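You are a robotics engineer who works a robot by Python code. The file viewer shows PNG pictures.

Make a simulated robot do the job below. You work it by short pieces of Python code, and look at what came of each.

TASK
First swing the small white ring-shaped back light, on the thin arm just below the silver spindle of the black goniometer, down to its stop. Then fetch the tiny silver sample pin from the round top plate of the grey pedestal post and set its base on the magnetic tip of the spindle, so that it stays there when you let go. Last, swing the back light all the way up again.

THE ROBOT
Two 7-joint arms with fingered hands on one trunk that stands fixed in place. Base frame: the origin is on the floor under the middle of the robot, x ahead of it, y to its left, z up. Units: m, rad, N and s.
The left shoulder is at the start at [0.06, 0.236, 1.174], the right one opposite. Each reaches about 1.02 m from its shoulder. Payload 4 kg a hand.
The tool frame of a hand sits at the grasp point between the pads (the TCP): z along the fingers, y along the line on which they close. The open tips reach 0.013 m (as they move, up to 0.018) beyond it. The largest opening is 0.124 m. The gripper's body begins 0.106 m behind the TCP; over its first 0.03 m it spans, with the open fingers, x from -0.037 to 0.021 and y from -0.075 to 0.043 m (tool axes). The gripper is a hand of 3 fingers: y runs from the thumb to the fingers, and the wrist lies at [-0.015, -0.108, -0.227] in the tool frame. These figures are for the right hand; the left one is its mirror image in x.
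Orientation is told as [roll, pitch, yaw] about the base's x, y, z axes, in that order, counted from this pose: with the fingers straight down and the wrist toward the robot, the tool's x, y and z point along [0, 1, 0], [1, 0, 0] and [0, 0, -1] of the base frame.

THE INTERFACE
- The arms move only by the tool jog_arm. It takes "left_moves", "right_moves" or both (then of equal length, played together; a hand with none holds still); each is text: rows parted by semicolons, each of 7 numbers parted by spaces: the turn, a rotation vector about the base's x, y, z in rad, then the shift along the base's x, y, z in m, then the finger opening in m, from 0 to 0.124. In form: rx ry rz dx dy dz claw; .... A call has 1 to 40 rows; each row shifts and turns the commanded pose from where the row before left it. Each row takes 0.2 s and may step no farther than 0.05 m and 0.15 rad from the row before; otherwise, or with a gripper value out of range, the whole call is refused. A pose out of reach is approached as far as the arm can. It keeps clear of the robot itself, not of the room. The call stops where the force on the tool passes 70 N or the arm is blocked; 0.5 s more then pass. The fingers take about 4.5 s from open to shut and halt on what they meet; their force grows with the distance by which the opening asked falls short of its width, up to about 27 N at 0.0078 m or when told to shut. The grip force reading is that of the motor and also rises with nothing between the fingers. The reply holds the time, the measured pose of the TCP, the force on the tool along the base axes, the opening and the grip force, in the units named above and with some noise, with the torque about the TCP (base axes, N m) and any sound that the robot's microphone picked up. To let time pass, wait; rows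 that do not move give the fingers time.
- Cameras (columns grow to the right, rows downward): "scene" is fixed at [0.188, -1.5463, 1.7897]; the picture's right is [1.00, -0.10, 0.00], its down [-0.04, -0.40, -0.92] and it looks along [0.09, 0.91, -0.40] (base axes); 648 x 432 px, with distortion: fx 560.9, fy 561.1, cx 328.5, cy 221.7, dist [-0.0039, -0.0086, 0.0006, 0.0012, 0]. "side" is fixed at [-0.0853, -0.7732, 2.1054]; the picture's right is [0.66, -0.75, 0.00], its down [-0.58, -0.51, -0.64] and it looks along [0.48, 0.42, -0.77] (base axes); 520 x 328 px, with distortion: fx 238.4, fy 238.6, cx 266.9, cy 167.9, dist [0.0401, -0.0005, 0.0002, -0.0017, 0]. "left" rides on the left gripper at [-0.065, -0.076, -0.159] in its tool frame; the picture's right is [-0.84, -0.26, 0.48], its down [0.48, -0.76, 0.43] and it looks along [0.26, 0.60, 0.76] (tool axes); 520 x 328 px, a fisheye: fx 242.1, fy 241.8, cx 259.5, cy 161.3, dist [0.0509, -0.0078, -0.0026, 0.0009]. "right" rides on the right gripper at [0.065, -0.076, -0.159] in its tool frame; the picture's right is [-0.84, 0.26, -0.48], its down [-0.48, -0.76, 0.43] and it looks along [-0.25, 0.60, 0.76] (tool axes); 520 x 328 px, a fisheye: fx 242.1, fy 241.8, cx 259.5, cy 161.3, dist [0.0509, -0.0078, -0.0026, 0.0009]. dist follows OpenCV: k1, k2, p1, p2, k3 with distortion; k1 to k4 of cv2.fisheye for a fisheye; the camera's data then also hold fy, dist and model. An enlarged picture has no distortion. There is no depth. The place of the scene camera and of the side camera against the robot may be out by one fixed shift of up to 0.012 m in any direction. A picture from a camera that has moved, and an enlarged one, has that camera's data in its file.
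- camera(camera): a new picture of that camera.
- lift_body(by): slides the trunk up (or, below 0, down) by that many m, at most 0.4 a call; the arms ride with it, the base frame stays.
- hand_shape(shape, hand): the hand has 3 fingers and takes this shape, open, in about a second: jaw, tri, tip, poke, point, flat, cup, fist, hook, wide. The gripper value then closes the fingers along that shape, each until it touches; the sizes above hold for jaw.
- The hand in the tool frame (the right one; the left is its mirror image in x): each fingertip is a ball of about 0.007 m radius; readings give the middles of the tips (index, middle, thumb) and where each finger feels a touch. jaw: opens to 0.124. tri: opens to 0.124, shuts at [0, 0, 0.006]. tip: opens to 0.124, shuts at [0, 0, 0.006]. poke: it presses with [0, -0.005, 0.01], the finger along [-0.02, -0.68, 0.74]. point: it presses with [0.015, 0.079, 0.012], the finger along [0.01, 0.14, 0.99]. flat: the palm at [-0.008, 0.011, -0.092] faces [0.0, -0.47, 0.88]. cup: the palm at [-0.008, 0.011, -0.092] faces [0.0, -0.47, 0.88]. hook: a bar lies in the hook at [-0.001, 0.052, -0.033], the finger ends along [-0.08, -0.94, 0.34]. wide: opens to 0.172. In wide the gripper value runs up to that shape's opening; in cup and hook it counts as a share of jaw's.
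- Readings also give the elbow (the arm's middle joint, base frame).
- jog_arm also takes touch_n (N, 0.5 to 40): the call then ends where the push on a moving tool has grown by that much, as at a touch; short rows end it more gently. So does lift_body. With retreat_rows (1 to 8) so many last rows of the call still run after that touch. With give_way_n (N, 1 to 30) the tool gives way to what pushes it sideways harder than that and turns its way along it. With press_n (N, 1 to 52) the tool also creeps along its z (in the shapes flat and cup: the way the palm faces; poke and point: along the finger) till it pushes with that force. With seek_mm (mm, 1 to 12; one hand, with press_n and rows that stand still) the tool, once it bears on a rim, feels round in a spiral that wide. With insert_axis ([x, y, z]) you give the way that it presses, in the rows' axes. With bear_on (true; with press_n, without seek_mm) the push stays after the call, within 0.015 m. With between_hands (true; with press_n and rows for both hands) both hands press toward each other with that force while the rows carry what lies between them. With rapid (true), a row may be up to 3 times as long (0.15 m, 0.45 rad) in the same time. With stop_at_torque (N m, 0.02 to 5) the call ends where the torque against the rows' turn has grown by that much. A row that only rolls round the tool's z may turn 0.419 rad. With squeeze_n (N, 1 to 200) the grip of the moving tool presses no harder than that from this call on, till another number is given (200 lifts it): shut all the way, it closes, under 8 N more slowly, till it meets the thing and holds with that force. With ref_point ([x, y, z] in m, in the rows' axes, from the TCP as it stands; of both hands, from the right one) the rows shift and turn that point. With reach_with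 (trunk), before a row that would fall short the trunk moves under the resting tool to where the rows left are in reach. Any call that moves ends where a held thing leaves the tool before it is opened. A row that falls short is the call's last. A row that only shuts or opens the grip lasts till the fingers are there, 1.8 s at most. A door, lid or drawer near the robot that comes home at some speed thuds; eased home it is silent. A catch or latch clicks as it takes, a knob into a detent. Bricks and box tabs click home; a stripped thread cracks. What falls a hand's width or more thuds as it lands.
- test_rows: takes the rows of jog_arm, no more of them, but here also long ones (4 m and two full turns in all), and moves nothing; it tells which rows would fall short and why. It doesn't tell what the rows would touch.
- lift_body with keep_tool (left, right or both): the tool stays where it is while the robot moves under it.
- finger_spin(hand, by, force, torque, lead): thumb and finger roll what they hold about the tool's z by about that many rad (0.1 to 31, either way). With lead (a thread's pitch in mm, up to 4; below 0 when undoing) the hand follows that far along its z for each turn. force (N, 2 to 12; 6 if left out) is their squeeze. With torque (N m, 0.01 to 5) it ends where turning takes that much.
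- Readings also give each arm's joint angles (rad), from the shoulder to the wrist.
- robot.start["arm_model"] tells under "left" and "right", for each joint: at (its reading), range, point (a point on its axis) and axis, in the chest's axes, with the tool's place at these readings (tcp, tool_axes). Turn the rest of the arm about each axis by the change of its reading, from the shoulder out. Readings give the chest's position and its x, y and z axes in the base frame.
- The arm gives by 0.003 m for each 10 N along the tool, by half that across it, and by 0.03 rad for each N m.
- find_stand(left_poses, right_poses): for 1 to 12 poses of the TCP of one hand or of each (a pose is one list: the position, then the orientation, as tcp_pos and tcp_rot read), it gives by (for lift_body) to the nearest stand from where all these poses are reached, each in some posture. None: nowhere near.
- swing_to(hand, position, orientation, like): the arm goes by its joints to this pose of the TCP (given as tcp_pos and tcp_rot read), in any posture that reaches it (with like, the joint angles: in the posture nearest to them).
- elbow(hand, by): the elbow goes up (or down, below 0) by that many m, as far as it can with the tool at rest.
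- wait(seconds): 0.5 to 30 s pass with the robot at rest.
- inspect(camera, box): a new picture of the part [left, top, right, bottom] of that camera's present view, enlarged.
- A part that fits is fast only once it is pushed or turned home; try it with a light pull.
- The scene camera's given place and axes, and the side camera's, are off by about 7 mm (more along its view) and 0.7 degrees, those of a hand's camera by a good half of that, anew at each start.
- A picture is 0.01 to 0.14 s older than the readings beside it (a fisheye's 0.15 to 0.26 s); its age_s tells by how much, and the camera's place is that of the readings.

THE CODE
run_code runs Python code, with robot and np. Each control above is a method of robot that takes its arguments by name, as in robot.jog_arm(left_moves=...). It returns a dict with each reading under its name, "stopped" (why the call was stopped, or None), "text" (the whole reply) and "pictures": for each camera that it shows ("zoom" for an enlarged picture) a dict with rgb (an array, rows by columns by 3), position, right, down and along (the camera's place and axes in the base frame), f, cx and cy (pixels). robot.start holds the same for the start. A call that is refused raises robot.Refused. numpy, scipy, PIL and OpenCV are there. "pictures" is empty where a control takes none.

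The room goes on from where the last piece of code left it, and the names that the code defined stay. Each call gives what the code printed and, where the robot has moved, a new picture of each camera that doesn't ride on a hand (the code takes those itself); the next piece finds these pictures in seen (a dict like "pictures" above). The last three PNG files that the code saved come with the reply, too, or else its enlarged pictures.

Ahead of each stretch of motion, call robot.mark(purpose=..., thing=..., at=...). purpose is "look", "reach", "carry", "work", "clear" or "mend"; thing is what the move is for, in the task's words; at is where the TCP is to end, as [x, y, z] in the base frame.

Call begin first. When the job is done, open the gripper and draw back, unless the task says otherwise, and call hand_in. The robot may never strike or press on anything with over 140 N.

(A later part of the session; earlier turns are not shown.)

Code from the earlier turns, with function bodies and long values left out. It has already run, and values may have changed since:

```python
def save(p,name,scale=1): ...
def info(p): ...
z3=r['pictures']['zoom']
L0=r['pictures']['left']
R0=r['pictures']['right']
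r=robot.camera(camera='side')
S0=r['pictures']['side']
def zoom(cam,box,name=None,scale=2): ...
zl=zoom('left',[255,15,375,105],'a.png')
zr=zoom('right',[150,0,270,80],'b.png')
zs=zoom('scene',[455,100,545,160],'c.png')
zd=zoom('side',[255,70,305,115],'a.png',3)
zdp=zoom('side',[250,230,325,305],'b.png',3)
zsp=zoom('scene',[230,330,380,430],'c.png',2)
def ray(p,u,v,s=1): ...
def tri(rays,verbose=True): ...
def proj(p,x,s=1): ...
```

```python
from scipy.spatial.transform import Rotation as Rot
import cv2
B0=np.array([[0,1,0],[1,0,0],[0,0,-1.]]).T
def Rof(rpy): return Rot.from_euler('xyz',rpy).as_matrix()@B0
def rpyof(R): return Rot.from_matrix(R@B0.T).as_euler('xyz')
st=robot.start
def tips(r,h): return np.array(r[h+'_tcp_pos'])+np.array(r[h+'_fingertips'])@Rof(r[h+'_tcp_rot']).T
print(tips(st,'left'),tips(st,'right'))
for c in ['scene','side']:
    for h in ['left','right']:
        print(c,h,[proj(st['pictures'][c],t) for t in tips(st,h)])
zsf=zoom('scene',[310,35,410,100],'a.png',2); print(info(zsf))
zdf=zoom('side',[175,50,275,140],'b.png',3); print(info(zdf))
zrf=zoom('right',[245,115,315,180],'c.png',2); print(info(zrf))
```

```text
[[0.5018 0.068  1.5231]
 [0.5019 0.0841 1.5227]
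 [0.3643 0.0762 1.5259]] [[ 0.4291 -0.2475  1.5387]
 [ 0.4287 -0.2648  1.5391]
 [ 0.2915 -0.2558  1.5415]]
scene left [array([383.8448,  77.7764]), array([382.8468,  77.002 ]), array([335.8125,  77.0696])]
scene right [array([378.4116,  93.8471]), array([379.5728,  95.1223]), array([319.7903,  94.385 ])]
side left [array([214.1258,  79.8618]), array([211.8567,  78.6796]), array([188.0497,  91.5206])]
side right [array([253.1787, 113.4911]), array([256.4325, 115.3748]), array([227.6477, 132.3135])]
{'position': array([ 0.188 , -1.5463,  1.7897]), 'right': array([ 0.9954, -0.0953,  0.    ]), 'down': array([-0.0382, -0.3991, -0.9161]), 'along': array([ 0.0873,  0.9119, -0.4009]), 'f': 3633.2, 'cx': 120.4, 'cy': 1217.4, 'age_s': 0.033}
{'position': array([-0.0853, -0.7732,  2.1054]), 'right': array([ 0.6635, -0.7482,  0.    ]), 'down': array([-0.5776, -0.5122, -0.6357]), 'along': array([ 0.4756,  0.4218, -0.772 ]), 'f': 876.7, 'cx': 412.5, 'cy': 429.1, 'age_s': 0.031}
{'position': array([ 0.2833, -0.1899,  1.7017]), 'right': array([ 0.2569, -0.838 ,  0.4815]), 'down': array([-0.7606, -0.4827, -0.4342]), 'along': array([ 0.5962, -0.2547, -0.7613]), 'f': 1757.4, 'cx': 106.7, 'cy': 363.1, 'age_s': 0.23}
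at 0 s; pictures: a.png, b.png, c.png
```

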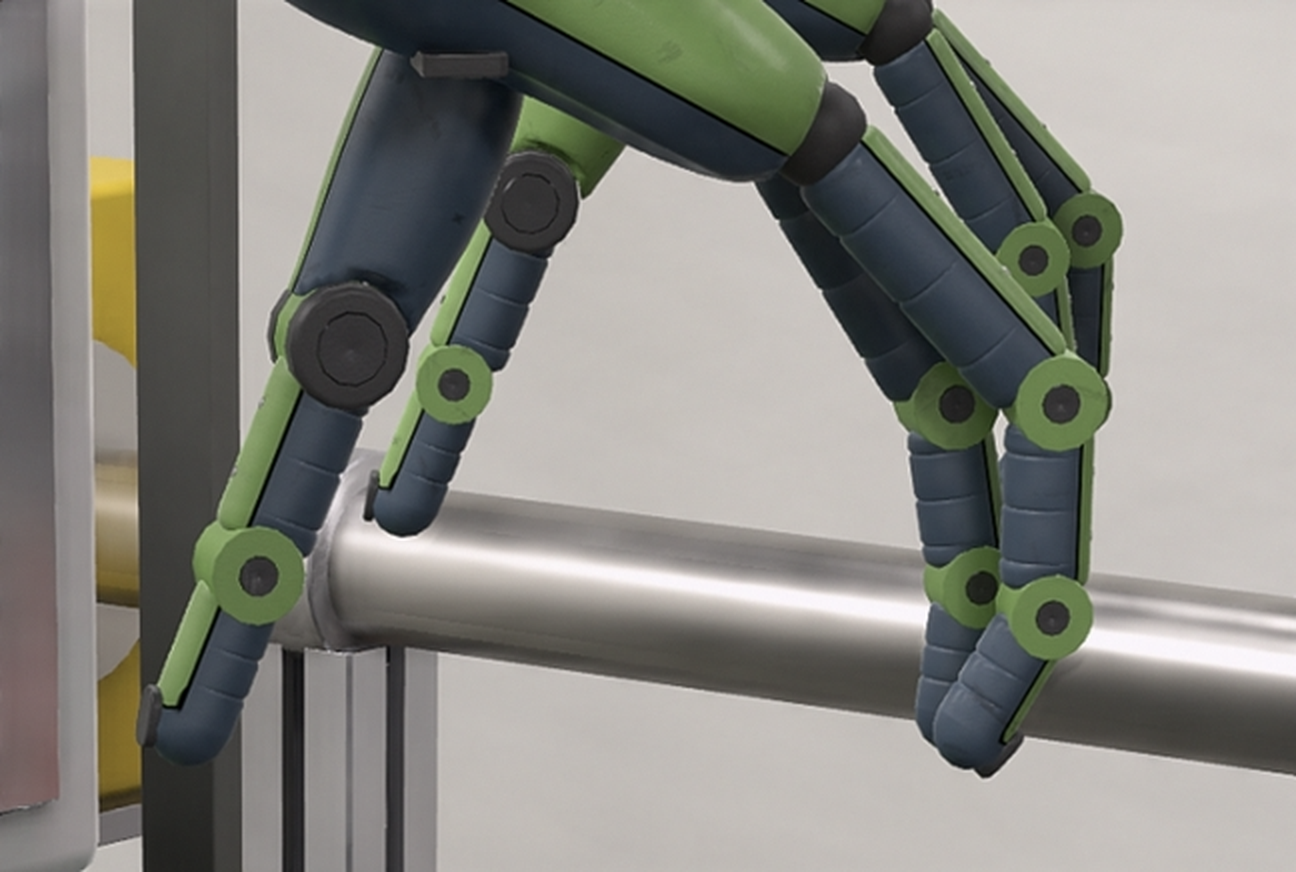

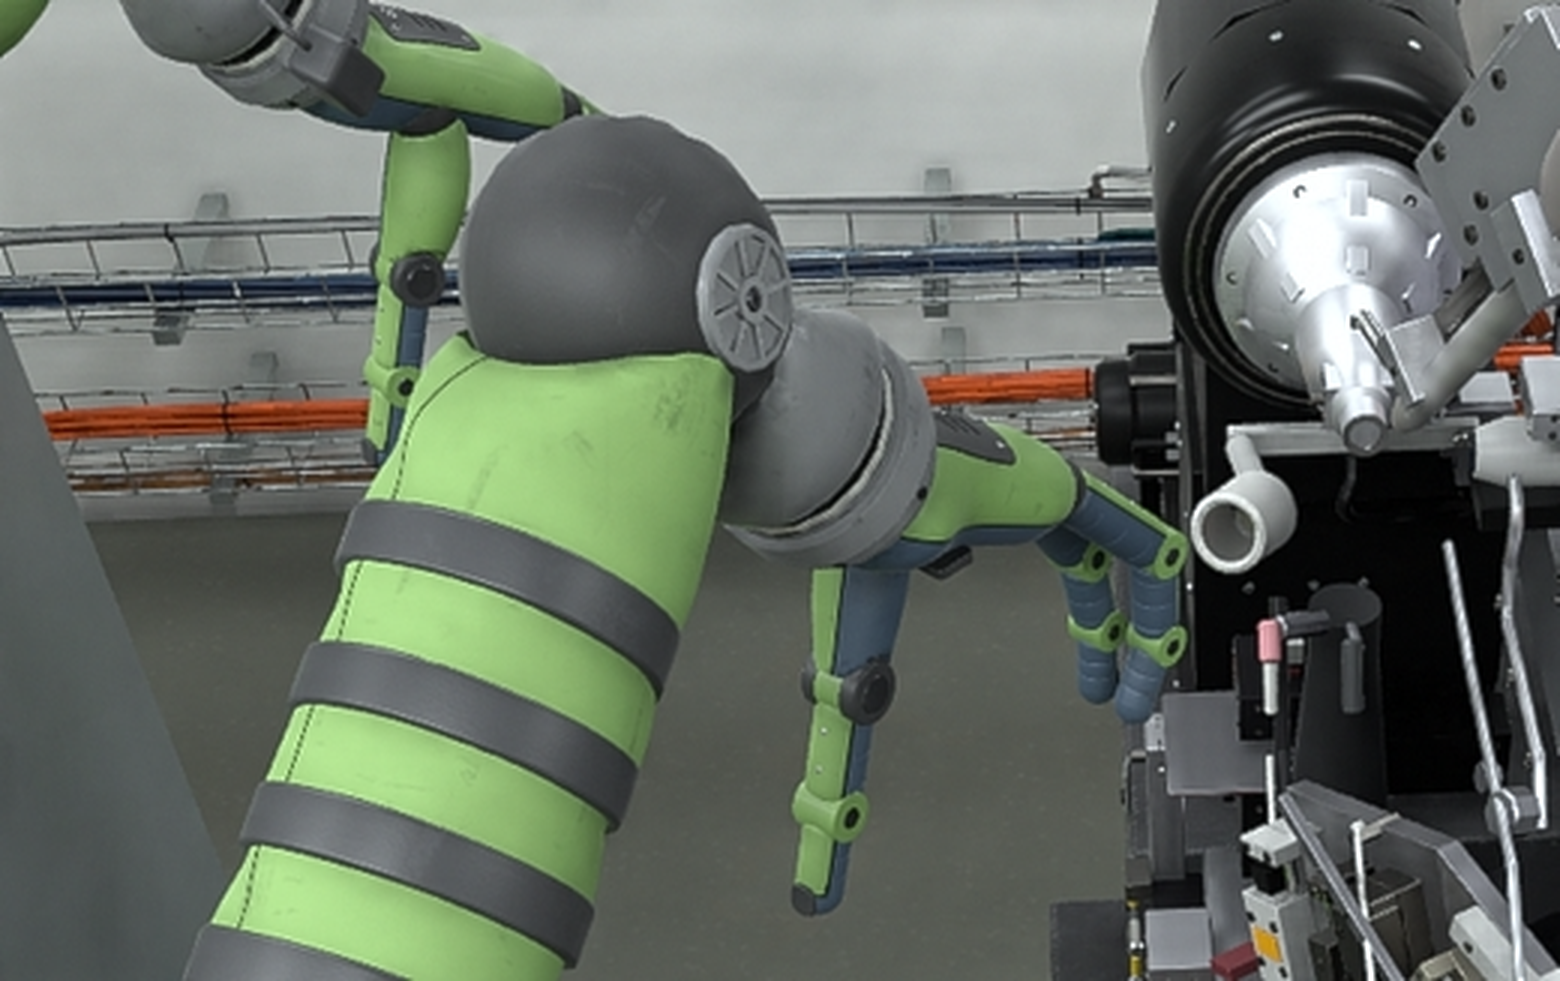

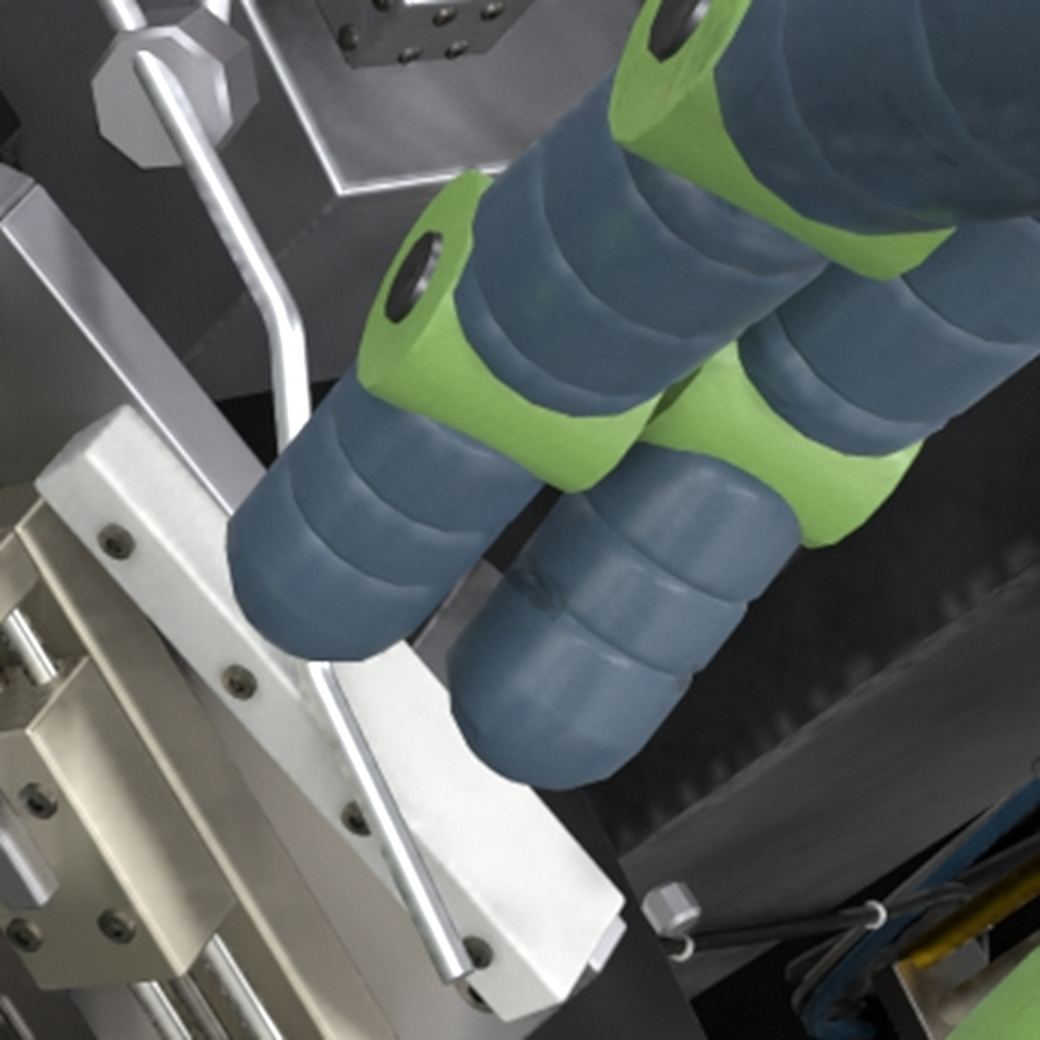

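```python
zlf=zoom('left',[205,115,275,180],'a.png',2); print(info(zlf))
zrt=zoom('right',[205,265,305,328],'b.png',2); print(info(zrt))
zlt=zoom('left',[255,268,315,328],'c.png',2); print(info(zlt))
for nm,p,h in [('zlf',zlf,'left'),('zrt',zrt,'right'),('zlt',zlt,'left'),('zrf',zrf,'right'),('zsf',zsf,'right'),('zsf',zsf,'left')]:
    print(nm,[proj(p,t,2) for t in tips(st,h)])
print([proj(zdf,t,3) for t in tips(st,'right')])
```

```text
{'position': array([0.3595, 0.0118, 1.6856]), 'right': array([-0.2568, -0.8379, -0.4818]), 'down': array([-0.7607,  0.4826, -0.4339]), 'along': array([ 0.596 ,  0.2551, -0.7613]), 'f': 1757.4, 'cx': 405.7, 'cy': 363.6, 'age_s': 0.196}
{'position': array([ 0.2833, -0.1899,  1.7017]), 'right': array([ 0.2569, -0.838 ,  0.4815]), 'down': array([-0.7606, -0.4827, -0.4342]), 'along': array([ 0.5962, -0.2547, -0.7613]), 'f': 1067.4, 'cx': 283.8, 'cy': -416.8, 'age_s': 0.23}
{'position': array([0.3595, 0.0118, 1.6856]), 'right': array([-0.2568, -0.8379, -0.4818]), 'down': array([-0.7607,  0.4826, -0.4339]), 'along': array([ 0.596 ,  0.2551, -0.7613]), 'f': 1494.4, 'cx': 73.4, 'cy': -698.9, 'age_s': 0.196}
zlf [array([727.2981, 560.4991]), array([523.0566, 685.3476]), array([1355.3072, 3140.7344])]
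zrt [array([ 636.4478, -949.5674]), array([ 770.8567, -868.6615]), array([273.892 , 580.8089])]
zlt [array([   75.359 , -1539.4788]), array([  -98.3171, -1433.3143]), array([609.3848, 654.6168])]
zrf [array([326.43  , 534.9444]), array([547.7248, 668.1505]), array([-270.4931, 3054.6029])]
zsf [array([887.8997, 779.5695]), array([902.9427, 796.0836]), array([128.4671, 786.5361])]
zsf [array([958.2863, 571.4493]), array([945.3566, 561.4211]), array([336.0327, 562.2965])]
[array([1087.1228,  688.5474]), array([1123.0192,  709.3117]), array([805.4569, 896.0278])]
at 0 s; pictures: a.png, b.png, c.png
```

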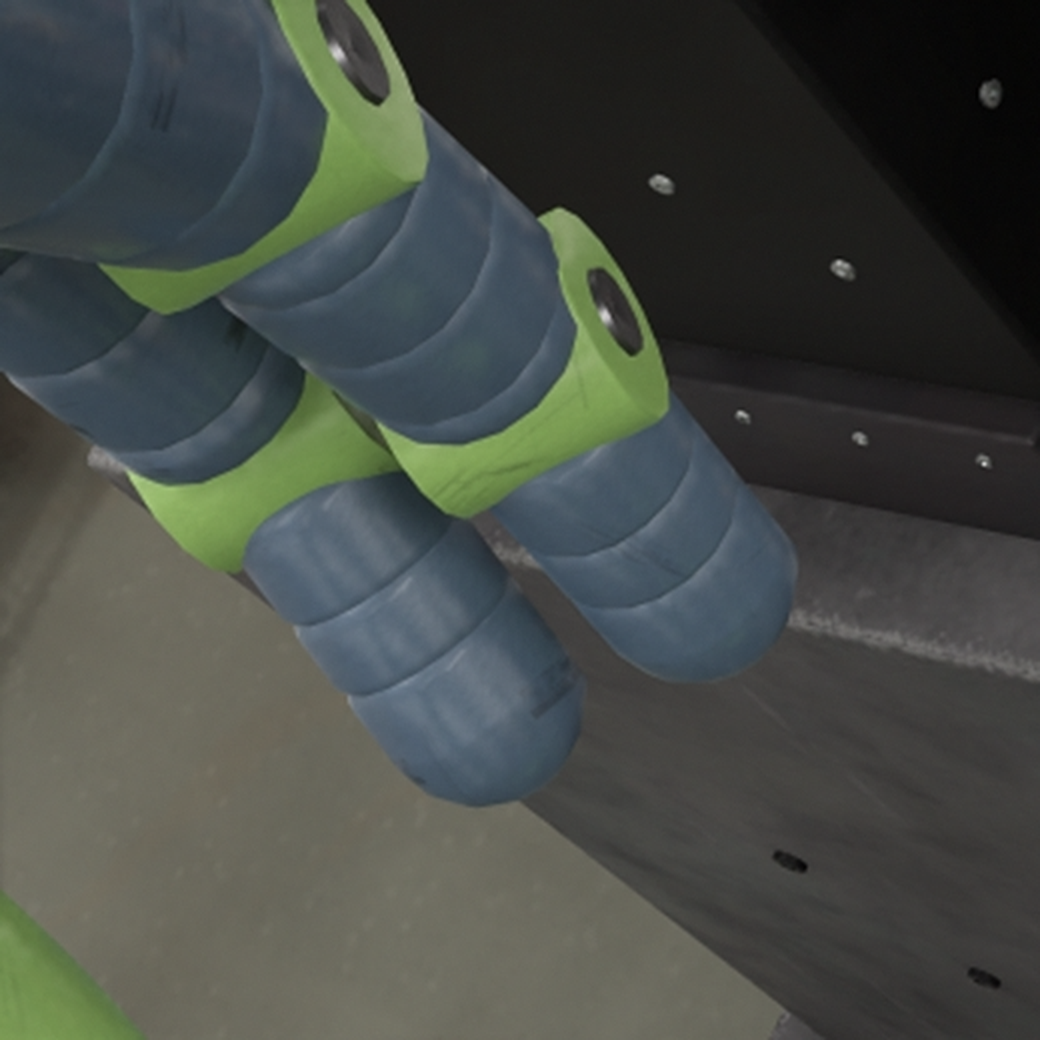

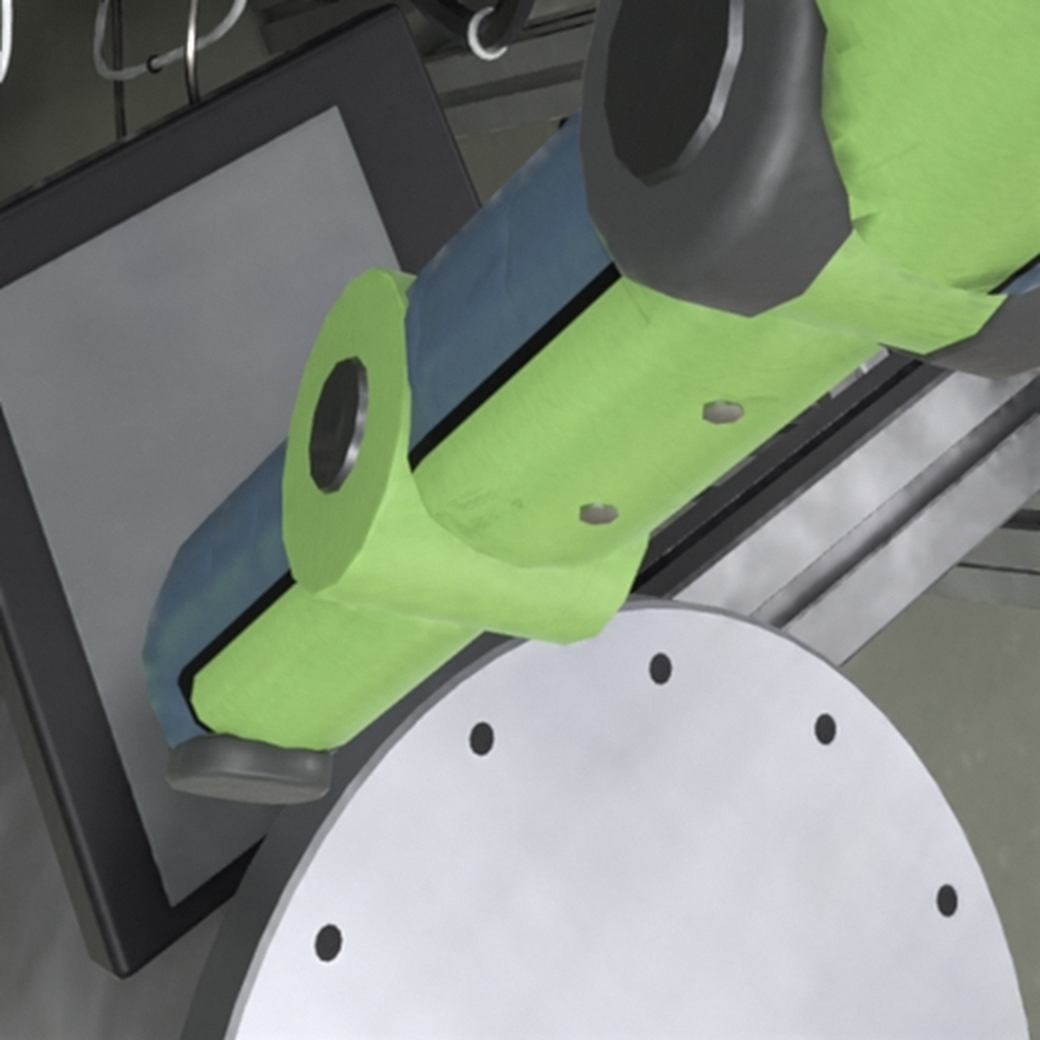

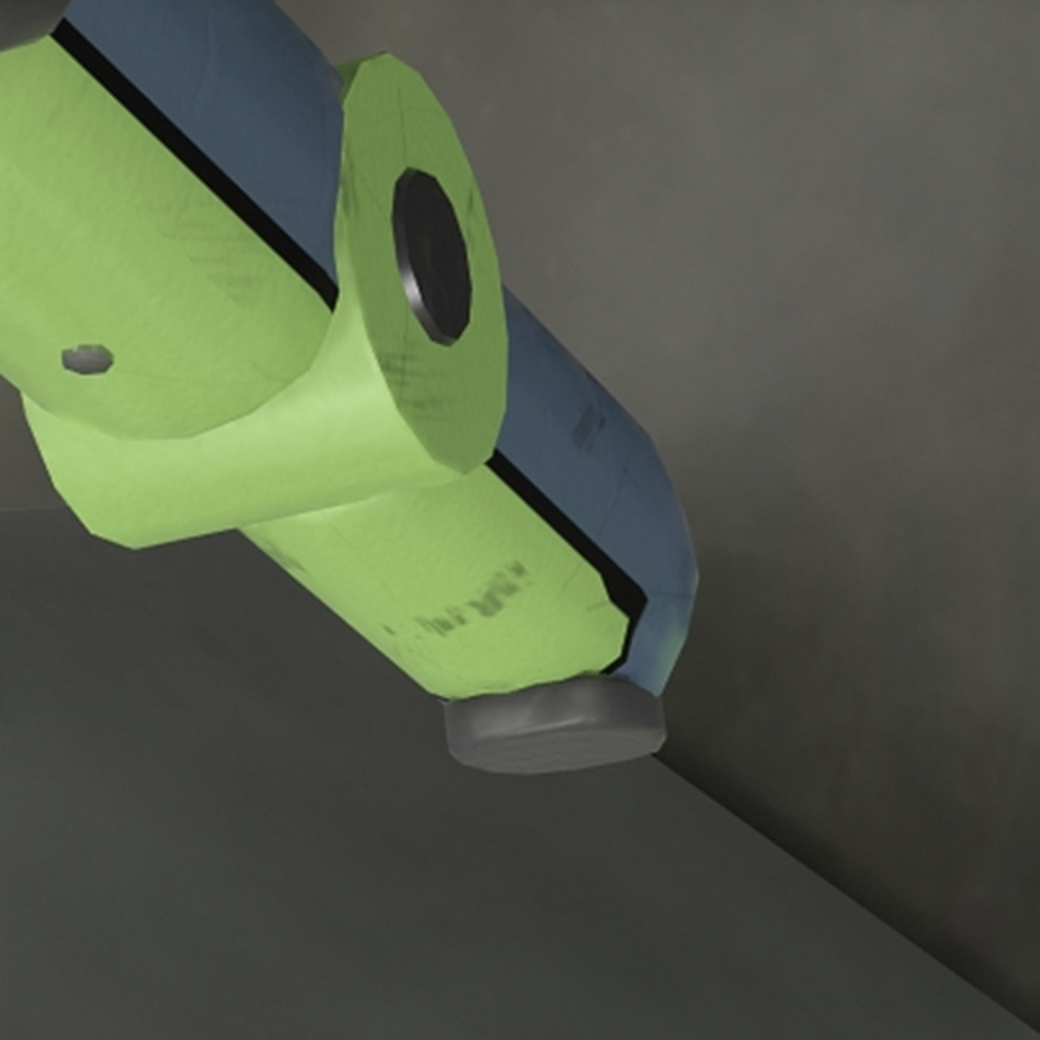

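```python
from scipy.optimize import least_squares
OBS=[]
def ob(cam,p,s,name,u,v,sig=2.0): OBS.append((cam,p,s,name,u,v,sig))
KNOWN={}
for h in ['left','right']:
    for n,t in zip('imt',tips(st,h)): KNOWN[h[0]+n+'0']=(t,0.0005)
ob('right',zrf,2,'ri0',337,553,4);ob('right',zrf,2,'rm0',558,681,4);ob('right',zrt,2,'rt0',252,630,20)
ob('left',zlf,2,'li0',689,576,4);ob('left',zlf,2,'lm0',477,699,4);ob('left',zlt,2,'lt0',550,580,30)
ob('scene',zsf,2,'rt0',195,726,3);ob('scene',zsf,2,'rm0',974,730,3);ob('scene',zsf,2,'ri0',955,711,5);ob('scene',zsf,2,'lt0',404,504,3)
ob('side',zdf,3,'ri0',1097,684,3);ob('side',zdf,3,'rm0',1133,704,3);ob('side',zdf,3,'rt0',818,891,3)
def multi(name,l=None,r=None,s=None,d=None,sig=2):
    if l: ob('left',zl,2,name,*l,sig)
    if r: ob('right',zr,2,name,*r,sig)
    if s: ob('scene',zs,2,name,*s,sig)
    if d: ob('side',zd,3,name,*d,sig)
multi('tip',(444,459),(588,499),(623,384),(745,440))
multi('ring',(428,783),(335,624),(265,574),(470,637))
multi('setscrew',(222,395),(548,268),(762,179),None,3)
multi('cryoscrew',(598,141),(769,430),None,(801,312))
multi('tubeend',(619,484),(679,701),(748,690),(911,658),3)
multi('tubescrew',(878,368),(815,833),(675,716),(1013,777),3)
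multi('pinkbot',(711,806),(442,875),(172,797),(555,893),4)
multi('tube2end',(787,152),(888,645),(785,385),(1045,520),5)
Hd=[(749,138),(923,171),(1068,287),(1147,461),(1133,655),(1020,815),(836,885),(638,841),(489,700),(429,509),(468,325),(585,192)]
Hs=[(743,109),(959,169),(1107,294),(1143,460),(1041,627),(816,741),(533,761),(289,677),(159,523),(169,352),(300,209),(507,123)]
for k in range(3):
    X=[tri([ray(zdp,*Hd[i],3),ray(zsp,*Hs[(i+k)%12],2)]) for i in range(12)]
    print(k,np.std([x[1][0] for x in X]),np.std([x[0][2] for x in X]),np.mean([x[0] for x in X],0))
X=[tri([ray(zdp,*Hd[i],3),ray(zsp,*Hs[(i+1)%12],2)])[0] for i in range(12)]
for i,x in enumerate(X): print(i,x,proj(zrt,x,2))
```

```text
0 0.00881271177838518 0.03904497503935961 [ 0.2211 -0.6251  1.0408]
1 0.0006114645442614713 0.0009191343512734394 [ 0.2248 -0.6232  1.0397]
2 0.009688434542736452 0.039394352647739696 [ 0.2281 -0.6216  1.039 ]
0 [ 0.3078 -0.5401  1.04  ] [501.8391 705.0931]
1 [ 0.3384 -0.5924  1.0392] [676.3385 635.3266]
2 [ 0.3383 -0.6531  1.0388] [838.9716 696.3614]
3 [ 0.308  -0.7055  1.0384] [958.3665 865.8746]
4 [ 0.2553 -0.7359  1.0385] [1013.8791 1116.4344]
5 [ 0.1943 -0.7361  1.0387] [ 985.8916 1404.633 ]
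6 [ 0.1418 -0.706   1.0393] [ 866.7691 1661.9047]
7 [ 0.1115 -0.6537  1.0401] [ 674.8416 1805.1452]
8 [ 0.1114 -0.5936  1.0406] [ 465.4861 1763.8487]
9 [ 0.1418 -0.5409  1.0406] [ 313.983 1536.208]
10 [ 0.1943 -0.5108  1.0411] [ 278.701 1212.784]
11 [ 0.2551 -0.5102  1.0406] [353.3625 907.4124]
at 0 s; pictures: none, as the robot has not moved
```

```python
for i in range(12):
    ob('side',zdp,3,'H%d'%i,*Hd[i],1.2); ob('scene',zsp,2,'H%d'%i,*Hs[(i+1)%12],1.2)
for i,uv in zip([11,0,1,2,3],[(328,942),(481,738),(660,668),(825,729),(947,900)]): ob('right',zrt,2,'H%d'%i,*uv,1.2)
CAMS=['scene','side','left','right']
CAL={c:np.zeros(6) for c in CAMS}
def fix(p,cam,c=None):
    c=CAL[cam] if c is None else c
    M=np.array([p['right'],p['down'],p['along']]).T
    q=dict(p); q['position']=np.array(p['position'])+M@c[:3]
    M2=M@Rot.from_rotvec(c[3:]).as_matrix()
    q['right'],q['down'],q['along']=M2.T
    return q
PTS={}
def BA(show=True):
    names=sorted({o[3] for o in OBS})
    X0=[]
    for n in names:
        if n in KNOWN: X0.append(KNOWN[n][0])
        elif n in PTS: X0.append(PTS[n])
        else: X0.append(tri([ray(fix(o[1],o[0]),o[4],o[5],o[2]) for o in OBS if o[3]==n])[0])
    idx={n:i for i,n in enumerate(names)}
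    poses=sorted({(o[0],)+tuple(np.round(o[1]['position'],4)) for o in OBS if o[0] in('left','right')})
    pidx={k:i for i,k in enumerate(poses)}
    npz=len(poses)*6
    def f(x,det=False):
        C=x[:24].reshape(4,6); E=x[24:24+npz].reshape(-1,6); P=x[24+npz:].reshape(-1,3); r=[]; cache={}
        for cam,p,s,n,u,v,sig in OBS:
            if id(p) not in cache:
                c=C[CAMS.index(cam)].copy()
                cache[id(p)]=(fix(p,cam,c), fix(p,cam,c+E[pidx[(cam,)+tuple(np.round(p['position'],4))]]) if cam in('left','right') else None)
            q=cache[id(p)][0] if (cam in('scene','side') or (n in KNOWN and n[0]==cam[0])) else cache[id(p)][1]
            e=(proj(q,P[idx[n]],s)-[u,v])/sig; r+=list(e)
            if det and np.abs(e).max()>2: print('  res',cam,n,e*sig)
        for i,c in enumerate(CAMS):
            sp,sr=(0.008,0.009) if i<2 else (0.003,0.005)
            r+=list(C[i,:3]/sp)+list(C[i,3:]/sr)
        r+=list((E[:,:3]/0.0003).ravel())+list((E[:,3:]/0.0007).ravel())
        for n in names:
            if n in KNOWN: r+=list((P[idx[n]]-KNOWN[n][0])/KNOWN[n][1])
        return np.array(r)
    x0=np.r_[np.concatenate([CAL[c] for c in CAMS]),np.zeros(npz),np.ravel(X0)]
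    s=least_squares(f,x0,loss='soft_l1',f_scale=2,x_scale=0.001)
    f(s.x,show)
    cov=np.linalg.inv(s.jac.T@s.jac); sd=np.sqrt(np.diag(cov))
    for i,c in enumerate(CAMS):
        CAL[c]=s.x[6*i:6*i+6]
        if show: print(c,CAL[c],sd[6*i:6*i+6])
    for n in names:
        k=24+npz+3*idx[n]; PTS[n]=s.x[k:k+3]
        if show and n not in KNOWN: print(n,PTS[n],sd[k:k+3])
BA()
```

```text
scene [ 0.0016  0.0024  0.0042 -0.0056 -0.0113  0.0043] [0.003  0.003  0.0048 0.0022 0.0022 0.0028]
side [ 0.0003  0.0035 -0.0071  0.0002 -0.0047  0.0042] [0.0027 0.0026 0.0033 0.0027 0.0028 0.0025]
left [ 0.0022  0.0011 -0.0063  0.0087  0.0035 -0.0027] [0.001  0.0011 0.0016 0.0044 0.0038 0.0032]
right [ 0.0007 -0.002   0.002  -0.0039 -0.0052 -0.0011] [0.0008 0.0007 0.0009 0.0028 0.0031 0.0022]
H0 [ 0.2981 -0.5385  1.0312] [0.0018 0.0018 0.002 ]
H1 [ 0.3288 -0.5914  1.0311] [0.0018 0.002  0.0021]
H10 [ 0.1841 -0.5086  1.0318] [0.0019 0.0019 0.0021]
H11 [ 0.2453 -0.5081  1.0314] [0.0018 0.0017 0.002 ]
H2 [ 0.3289 -0.6526  1.0311] [0.0019 0.0021 0.0021]
H3 [ 0.2985 -0.7056  1.0312] [0.0019 0.0023 0.0022]
H4 [ 0.2459 -0.736   1.0314] [0.0021 0.0023 0.0022]
H5 [ 0.1847 -0.7363  1.0314] [0.0022 0.0023 0.0023]
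H6 [ 0.1319 -0.7058  1.0317] [0.0022 0.0023 0.0023]
H7 [ 0.1013 -0.6531  1.0319] [0.0022 0.0021 0.0023]
H8 [ 0.101  -0.5923  1.0319] [0.0022 0.002  0.0022]
H9 [ 0.1314 -0.539   1.0315] [0.002  0.0019 0.0022]
cryoscrew [ 0.7434 -0.1256  1.4655] [0.0015 0.001  0.0013]
pinkbot [ 0.6935 -0.0973  1.3233] [0.0015 0.0012 0.0015]
ring [ 0.7285 -0.0393  1.3503] [0.0015 0.0011 0.0015]
setscrew [ 0.8181 -0.0426  1.4265] [0.0018 0.0013 0.0015]
tip [ 0.7794 -0.082   1.3976] [0.0016 0.0011 0.0014]
tube2end [ 0.7712 -0.1758  1.4207] [0.0017 0.0012 0.0015]
tubeend [ 0.7923 -0.1262  1.35  ] [0.0017 0.0012 0.0016]
tubescrew [ 0.7557 -0.1836  1.3633] [0.0015 0.0011 0.0015]
at 0 s; pictures: none, as the robot has not moved
```

```python
def T(l=None,r=None,s=None,d=None):
    R=[]
    if l: R.append(ray(fix(zl,'left'),*l,2))
    if r: R.append(ray(fix(zr,'right'),*r,2))
    if s: R.append(ray(fix(zs,'scene'),*s,2))
    if d: R.append(ray(fix(zd,'side'),*d,3))
    return tri(R)
def hit(rayy,p0,n):
    o,d=rayy; return o+d*((np.array(p0)-o)@n)/(d@n)
print('arm end top back',T(l=(141,787),r=(244,393),d=(472,424)))
print('rod root',T(l=(172,790),r=(266,438),d=(493,462),s=(530,548)))
print('cryo tip',T(l=(578,280),r=(718,508),s=(606,268),d=(822,412)))
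print('lens',T(l=(573,314),r=(755,570)))
print('black stub',T(l=(613,738),r=(448,766),s=(260,680),d=(570,770)))
print('post top',T(l=(598,701),r=(508,775),d=(705,785)))
print('white block top',T(l=(447,893),r=(338,765)))
print('grey cyl top',T(l=(725,680),r=(556,850),d=(718,858),s=(382,818)))
print('cryo rod end',T(l=(410,195),r=(683,290),d=(735,198)))
print('screw flange',T(r=(252,103),d=(477,124)), T(r=(296,296),d=(560,306),l=(66,702)))
zpl=np.mean([PTS['H%d'%i][2] for i in range(12)])
print('pin base',hit(ray(fix(z3,'scene'),328,282,1),[0,0,zpl],np.array([0,0,1.])),hit(ray(fix(zdp,'side'),906,634,3),[0,0,zpl],np.array([0,0,1.])))
zp=zoom('scene',[290,384,311,402],'a.png',2);print(info(zp))
zt1=zoom('left',[298,34,322,58],'b.png',2);print(info(zt1))
zt2=zoom('right',[196,14,236,44],'c.png',2);print(info(zt2))
```

```text
arm end top back (array([0.8056, 0.0291, 1.3432]), array([0.0004, 0.0003, 0.0001]))
rod root (array([0.805 , 0.0209, 1.3359]), array([0.0006, 0.0011, 0.0007, 0.0003]))
cryo tip (array([ 0.7594, -0.1195,  1.4303]), array([0.0003, 0.0007, 0.0012, 0.0006]))
lens (array([ 0.8023, -0.1297,  1.3964]), array([0.0006, 0.0006]))
black stub (array([ 0.7134, -0.0845,  1.3421]), array([0.0007, 0.0003, 0.0004, 0.0008]))
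post top (array([ 0.7537, -0.0934,  1.319 ]), array([0.0007, 0.001 , 0.0003]))
white block top (array([ 0.7707, -0.0364,  1.268 ]), array([0.0002, 0.0002]))
grey cyl top (array([ 0.7274, -0.1195,  1.3254]), array([0.0005, 0.0005, 0.0002, 0.0005]))
cryo rod end (array([ 0.7622, -0.0905,  1.471 ]), array([0.0007, 0.0006, 0.0001]))
screw flange (array([0.8351, 0.0528, 1.4046]), array([0., 0.])) (array([0.8491, 0.0368, 1.3538]), array([0.0001, 0.0002, 0.0001]))
pin base [ 0.2034 -0.6794  1.0315] [ 0.2034 -0.6784  1.0315]
{'position': array([ 0.188 , -1.5463,  1.7897]), 'right': array([ 0.9954, -0.0953,  0.    ]), 'down': array([-0.0382, -0.3991, -0.9161]), 'along': array([ 0.0873,  0.9119, -0.4009]), 'f': 8784.5, 'cx': 763.4, 'cy': -2463.8, 'age_s': 0.033}
{'position': array([0.3595, 0.0118, 1.6856]), 'right': array([-0.2568, -0.8379, -0.4818]), 'down': array([-0.7607,  0.4826, -0.4339]), 'along': array([ 0.596 ,  0.2551, -0.7613]), 'f': 1939.8, 'cx': -182.2, 'cy': 1267.3, 'age_s': 0.196}
{'position': array([ 0.2833, -0.1899,  1.7017]), 'right': array([ 0.2569, -0.838 ,  0.4815]), 'down': array([-0.7606, -0.4827, -0.4342]), 'along': array([ 0.5962, -0.2547, -0.7613]), 'f': 1939.8, 'cx': 653.3, 'cy': 1443.3, 'age_s': 0.23}
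at 0 s; pictures: a.png, b.png, c.png
```

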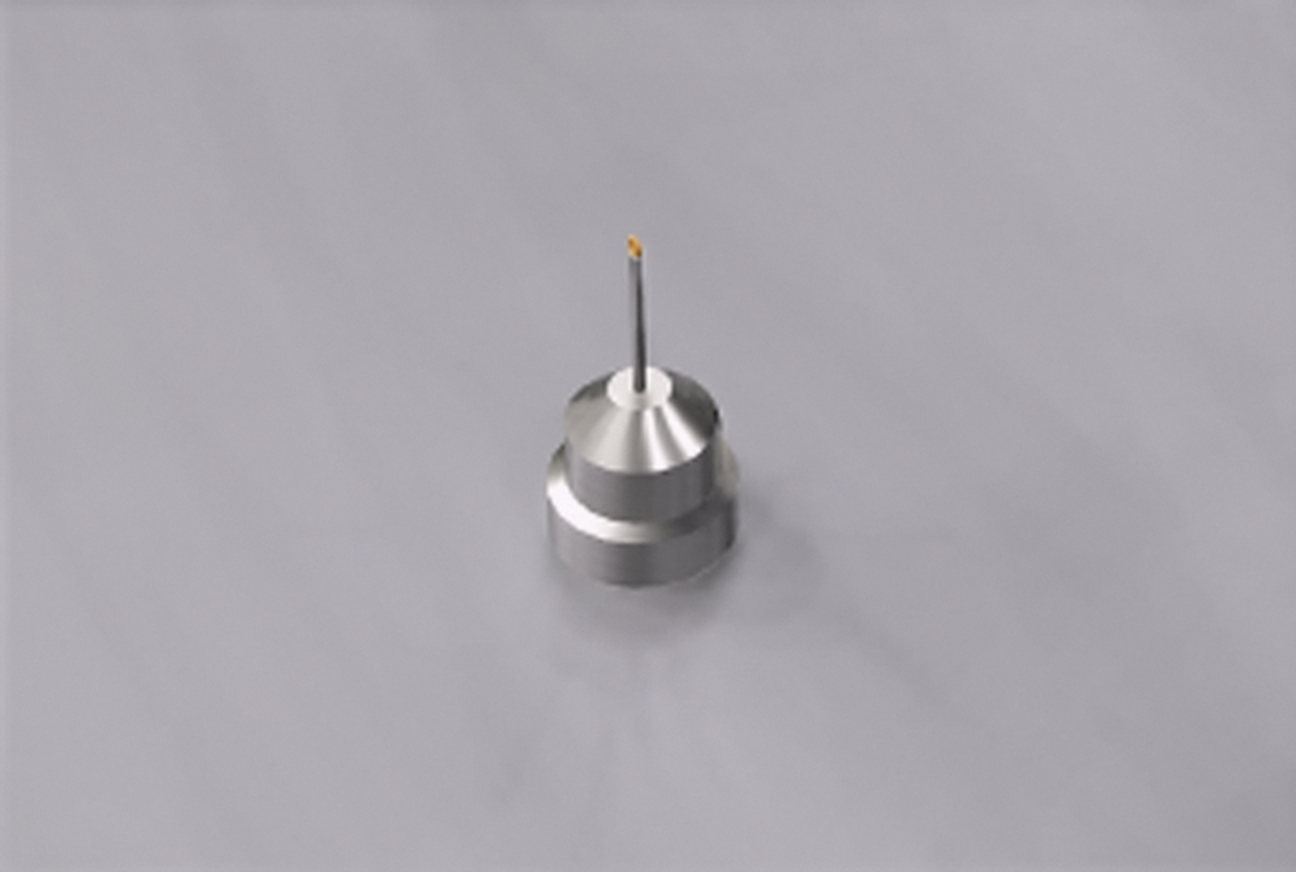

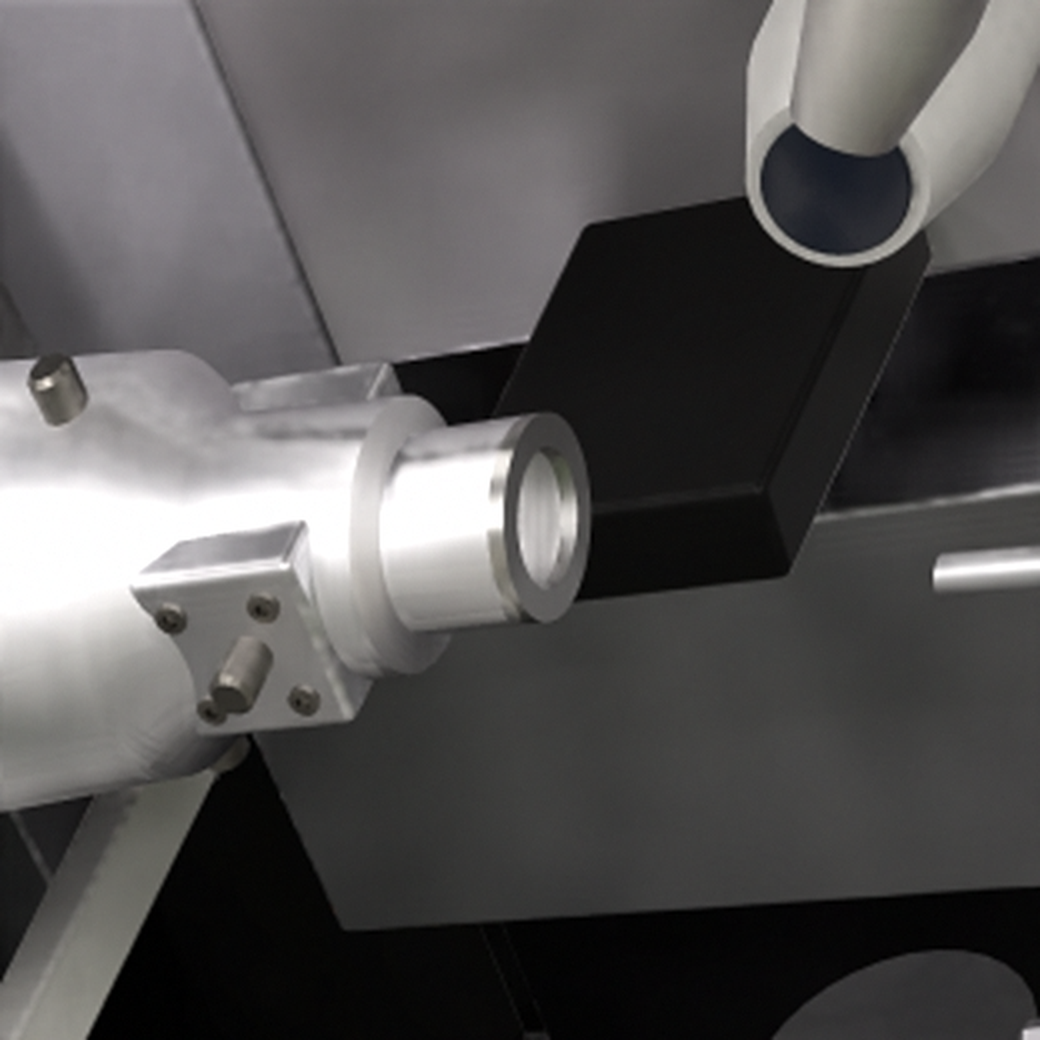

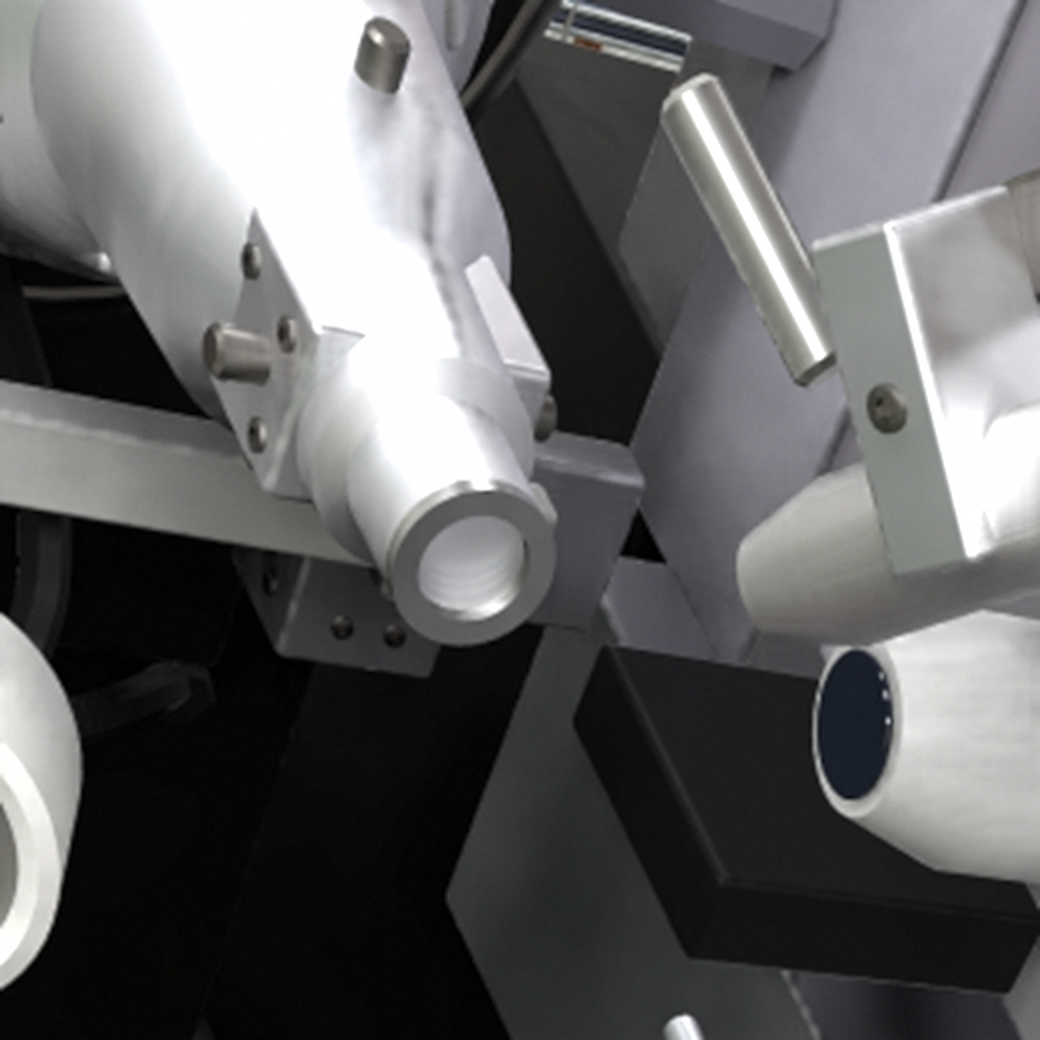

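```python
def circfit(views,c0,az0,el0=0,r0=0.01):
    def f(x):
        c=x[:3];n=np.array([np.cos(x[3])*np.cos(x[4]),np.sin(x[3])*np.cos(x[4]),np.sin(x[4])]);r=[]
        e1=np.cross(n,[0,0,1]);e1/=np.linalg.norm(e1);e2=np.cross(n,e1)
        th=np.linspace(0,2*np.pi,1440)
        for p,s,pts,k in views:
            C=c+x[5+k]*(np.outer(np.cos(th),e1)+np.outer(np.sin(th),e2))
            uv=proj(p,C,s).T
            for q in pts:
                i=np.argmin(np.linalg.norm(uv[:-1]-q,axis=1)); t=uv[i+1]-uv[i]; t/=np.linalg.norm(t)
                d=np.array(q)-uv[i]; r.append(t[0]*d[1]-t[1]*d[0])
        r+=list((c-c0)/0.003)
        return r
    s=least_squares(f,np.r_[c0,az0,el0,r0,r0*0.66],x_scale=[.001]*3+[.05,.05,.001,.001],diff_step=None)
    return s.x,np.round(s.fun,1)
V=[(fix(zt1,'left'),2,[(543,412),(592,508),(545,623),(503,520)],0),(fix(zt1,'left'),2,[(547,446),(578,512),(546,588),(517,518)],1),
   (fix(zt2,'right'),2,[(475,488),(556,560),(466,646),(391,574)],0),(fix(zt2,'right'),2,[(476,514),(529,563),(469,620),(418,572)],1),
   (fix(zs,'scene'),2,[(625,326),(679,383),(622,442),(568,385)],0),(fix(zs,'scene'),2,[(624,345),(660,383),(622,423),(587,385)],1),
   (fix(zd,'side'),3,[(745,402),(790,440),(745,483),(701,441)],0)]
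print(circfit(V,PTS['tip'],0.79))
print('setscrew az',np.arctan2(*(PTS['setscrew']-PTS['tip'])[[1,0]]))
a1=tri([ray(fix(zt1,'left'),171,619,2),ray(fix(zt2,'right'),250,260,2)]);a2=tri([ray(fix(zt1,'left'),261,608,2),ray(fix(zt2,'right'),286,332,2)]);print(a1,a2)
# long edges
for nm,pp,s,pts,z in [('arm top back edge',fix(zd,'side'),3,[(472,424),(975,404)],1.3432),('arm r',fix(zr,'right'),2,[(244,393),(480,437)],1.3432)]:
    P=[hit(ray(pp,*q,s),[0,0,z],np.array([0,0,1.])) for q in pts]; d=P[1]-P[0]; print(nm,P,np.arctan2(d[1],d[0])+np.pi/2)
# pin
p=fix(zp,'scene'); pb=hit(ray(p,644,522,2),[0,0,zpl],np.array([0,0,1.])); print(pb)
dist=(pb-p['position'])@p['along']; mm=dist/p['f']/2; print('base dia',192*mm,'mid dia',156*mm,'top dia',65*mm)
for h in [0,0.0035,0.004,0.005,0.009,0.012,0.022,0.024,0.025]: print(h,proj(p,pb+[0,0,h],2),proj(p,pb+[0,-0.006,h],2),proj(p,pb+[0,-0.0048,h],2))
```

```text
(array([ 0.7793, -0.0823,  1.3973,  0.775 , -0.0115,  0.011 ,  0.0074]), array([ 2.5, -0.1, -3. ,  1.1,  2.1, -0.4, -2. , -0. , -1.6, -2.1, -0. ,
        2.2, -1.8, -1.8,  1.1,  1.9, -1.6, -0.7,  1.3, -0.4, -1.5,  0.1,
        1.4,  0.8,  1.3,  1.4,  0.2,  1.8, -0. , -0.1, -0.1]))
setscrew az 0.7949322162549419
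(array([ 0.7958, -0.041 ,  1.4041]), array([0.0003, 0.0003])) (array([ 0.7876, -0.0499,  1.4038]), array([0.0004, 0.0004]))
arm top back edge [array([0.8057, 0.029 , 1.3432]), array([ 0.8977, -0.0629,  1.3432])] 0.7856923992762648
arm r [array([0.8063, 0.0294, 1.3432]), array([ 0.8615, -0.025 ,  1.3432])] 0.7933477081089615
[ 0.2034 -0.6788  1.0315]
base dia 0.011964133148444089 mid dia 0.009720858183110822 top dia 0.004050357576296176
0 [643.9549 522.2531] [647.9117 588.6685] [647.1171 575.3322]
0.0035 [642.3289 477.9427] [646.2827 544.2223] [645.4888 530.9131]
0.004 [642.0963 471.6032] [646.0497 537.8633] [645.2558 524.5581]
0.005 [641.6308 458.9172] [645.5833 525.1383] [644.7896 511.8409]
0.009 [639.7653 408.0788] [643.7144 474.1431] [642.9214 460.8771]
0.012 [638.3626 369.8505] [642.309  435.7965] [641.5165 422.5542]
0.022 [633.664  241.8036] [637.6015 307.3498] [636.8108 294.1876]
0.024 [632.72   216.0793] [636.6557 281.5445] [635.8654 268.3985]
0.025 [632.2475 203.2026] [636.1823 268.6273] [635.3922 255.4894]
at 0 s; pictures: none, as the robot has not moved
```

```python
TIP=np.array([0.7793,-0.0822,1.3974]); A_=np.array([1,1,0])/2**.5; B_=np.array([-1,1,0])/2**.5; Z_=np.array([0,0,1.]); GM=np.array([A_,B_,Z_]).T
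def toG(x): return (np.array(x)-TIP)@GM
def frG(g): return TIP+np.array(g)@GM.T
print('pivot',toG(hit(ray(fix(zd,'side'),936,449,3),frG([0.088,0,0]),A_)))
for uv in [(172,790),(290,772)]: print('rod l',toG(hit(ray(fix(zl,'left'),*uv,2),frG([0,0.055,0]),B_)))
for uv in [(266,438),(310,505)]: print('rod r',toG(hit(ray(fix(zr,'right'),*uv,2),frG([0,0,-0.0615]),Z_)))
za=zoom('scene',[180,0,480,200],'a.png',2)
zb=zoom('side',[20,0,240,160],'b.png',3)
zc=zoom('side',[235,25,355,185],'c.png',3)
```

```text
pivot [ 0.088  -0.0593 -0.0609]
rod l [ 0.0917  0.055  -0.0618]
rod l [ 0.0459  0.055  -0.0545]
rod r [ 0.0894  0.0546 -0.0615]
rod r [ 0.062   0.0495 -0.0615]
at 0 s; pictures: a.png, b.png, c.png
```

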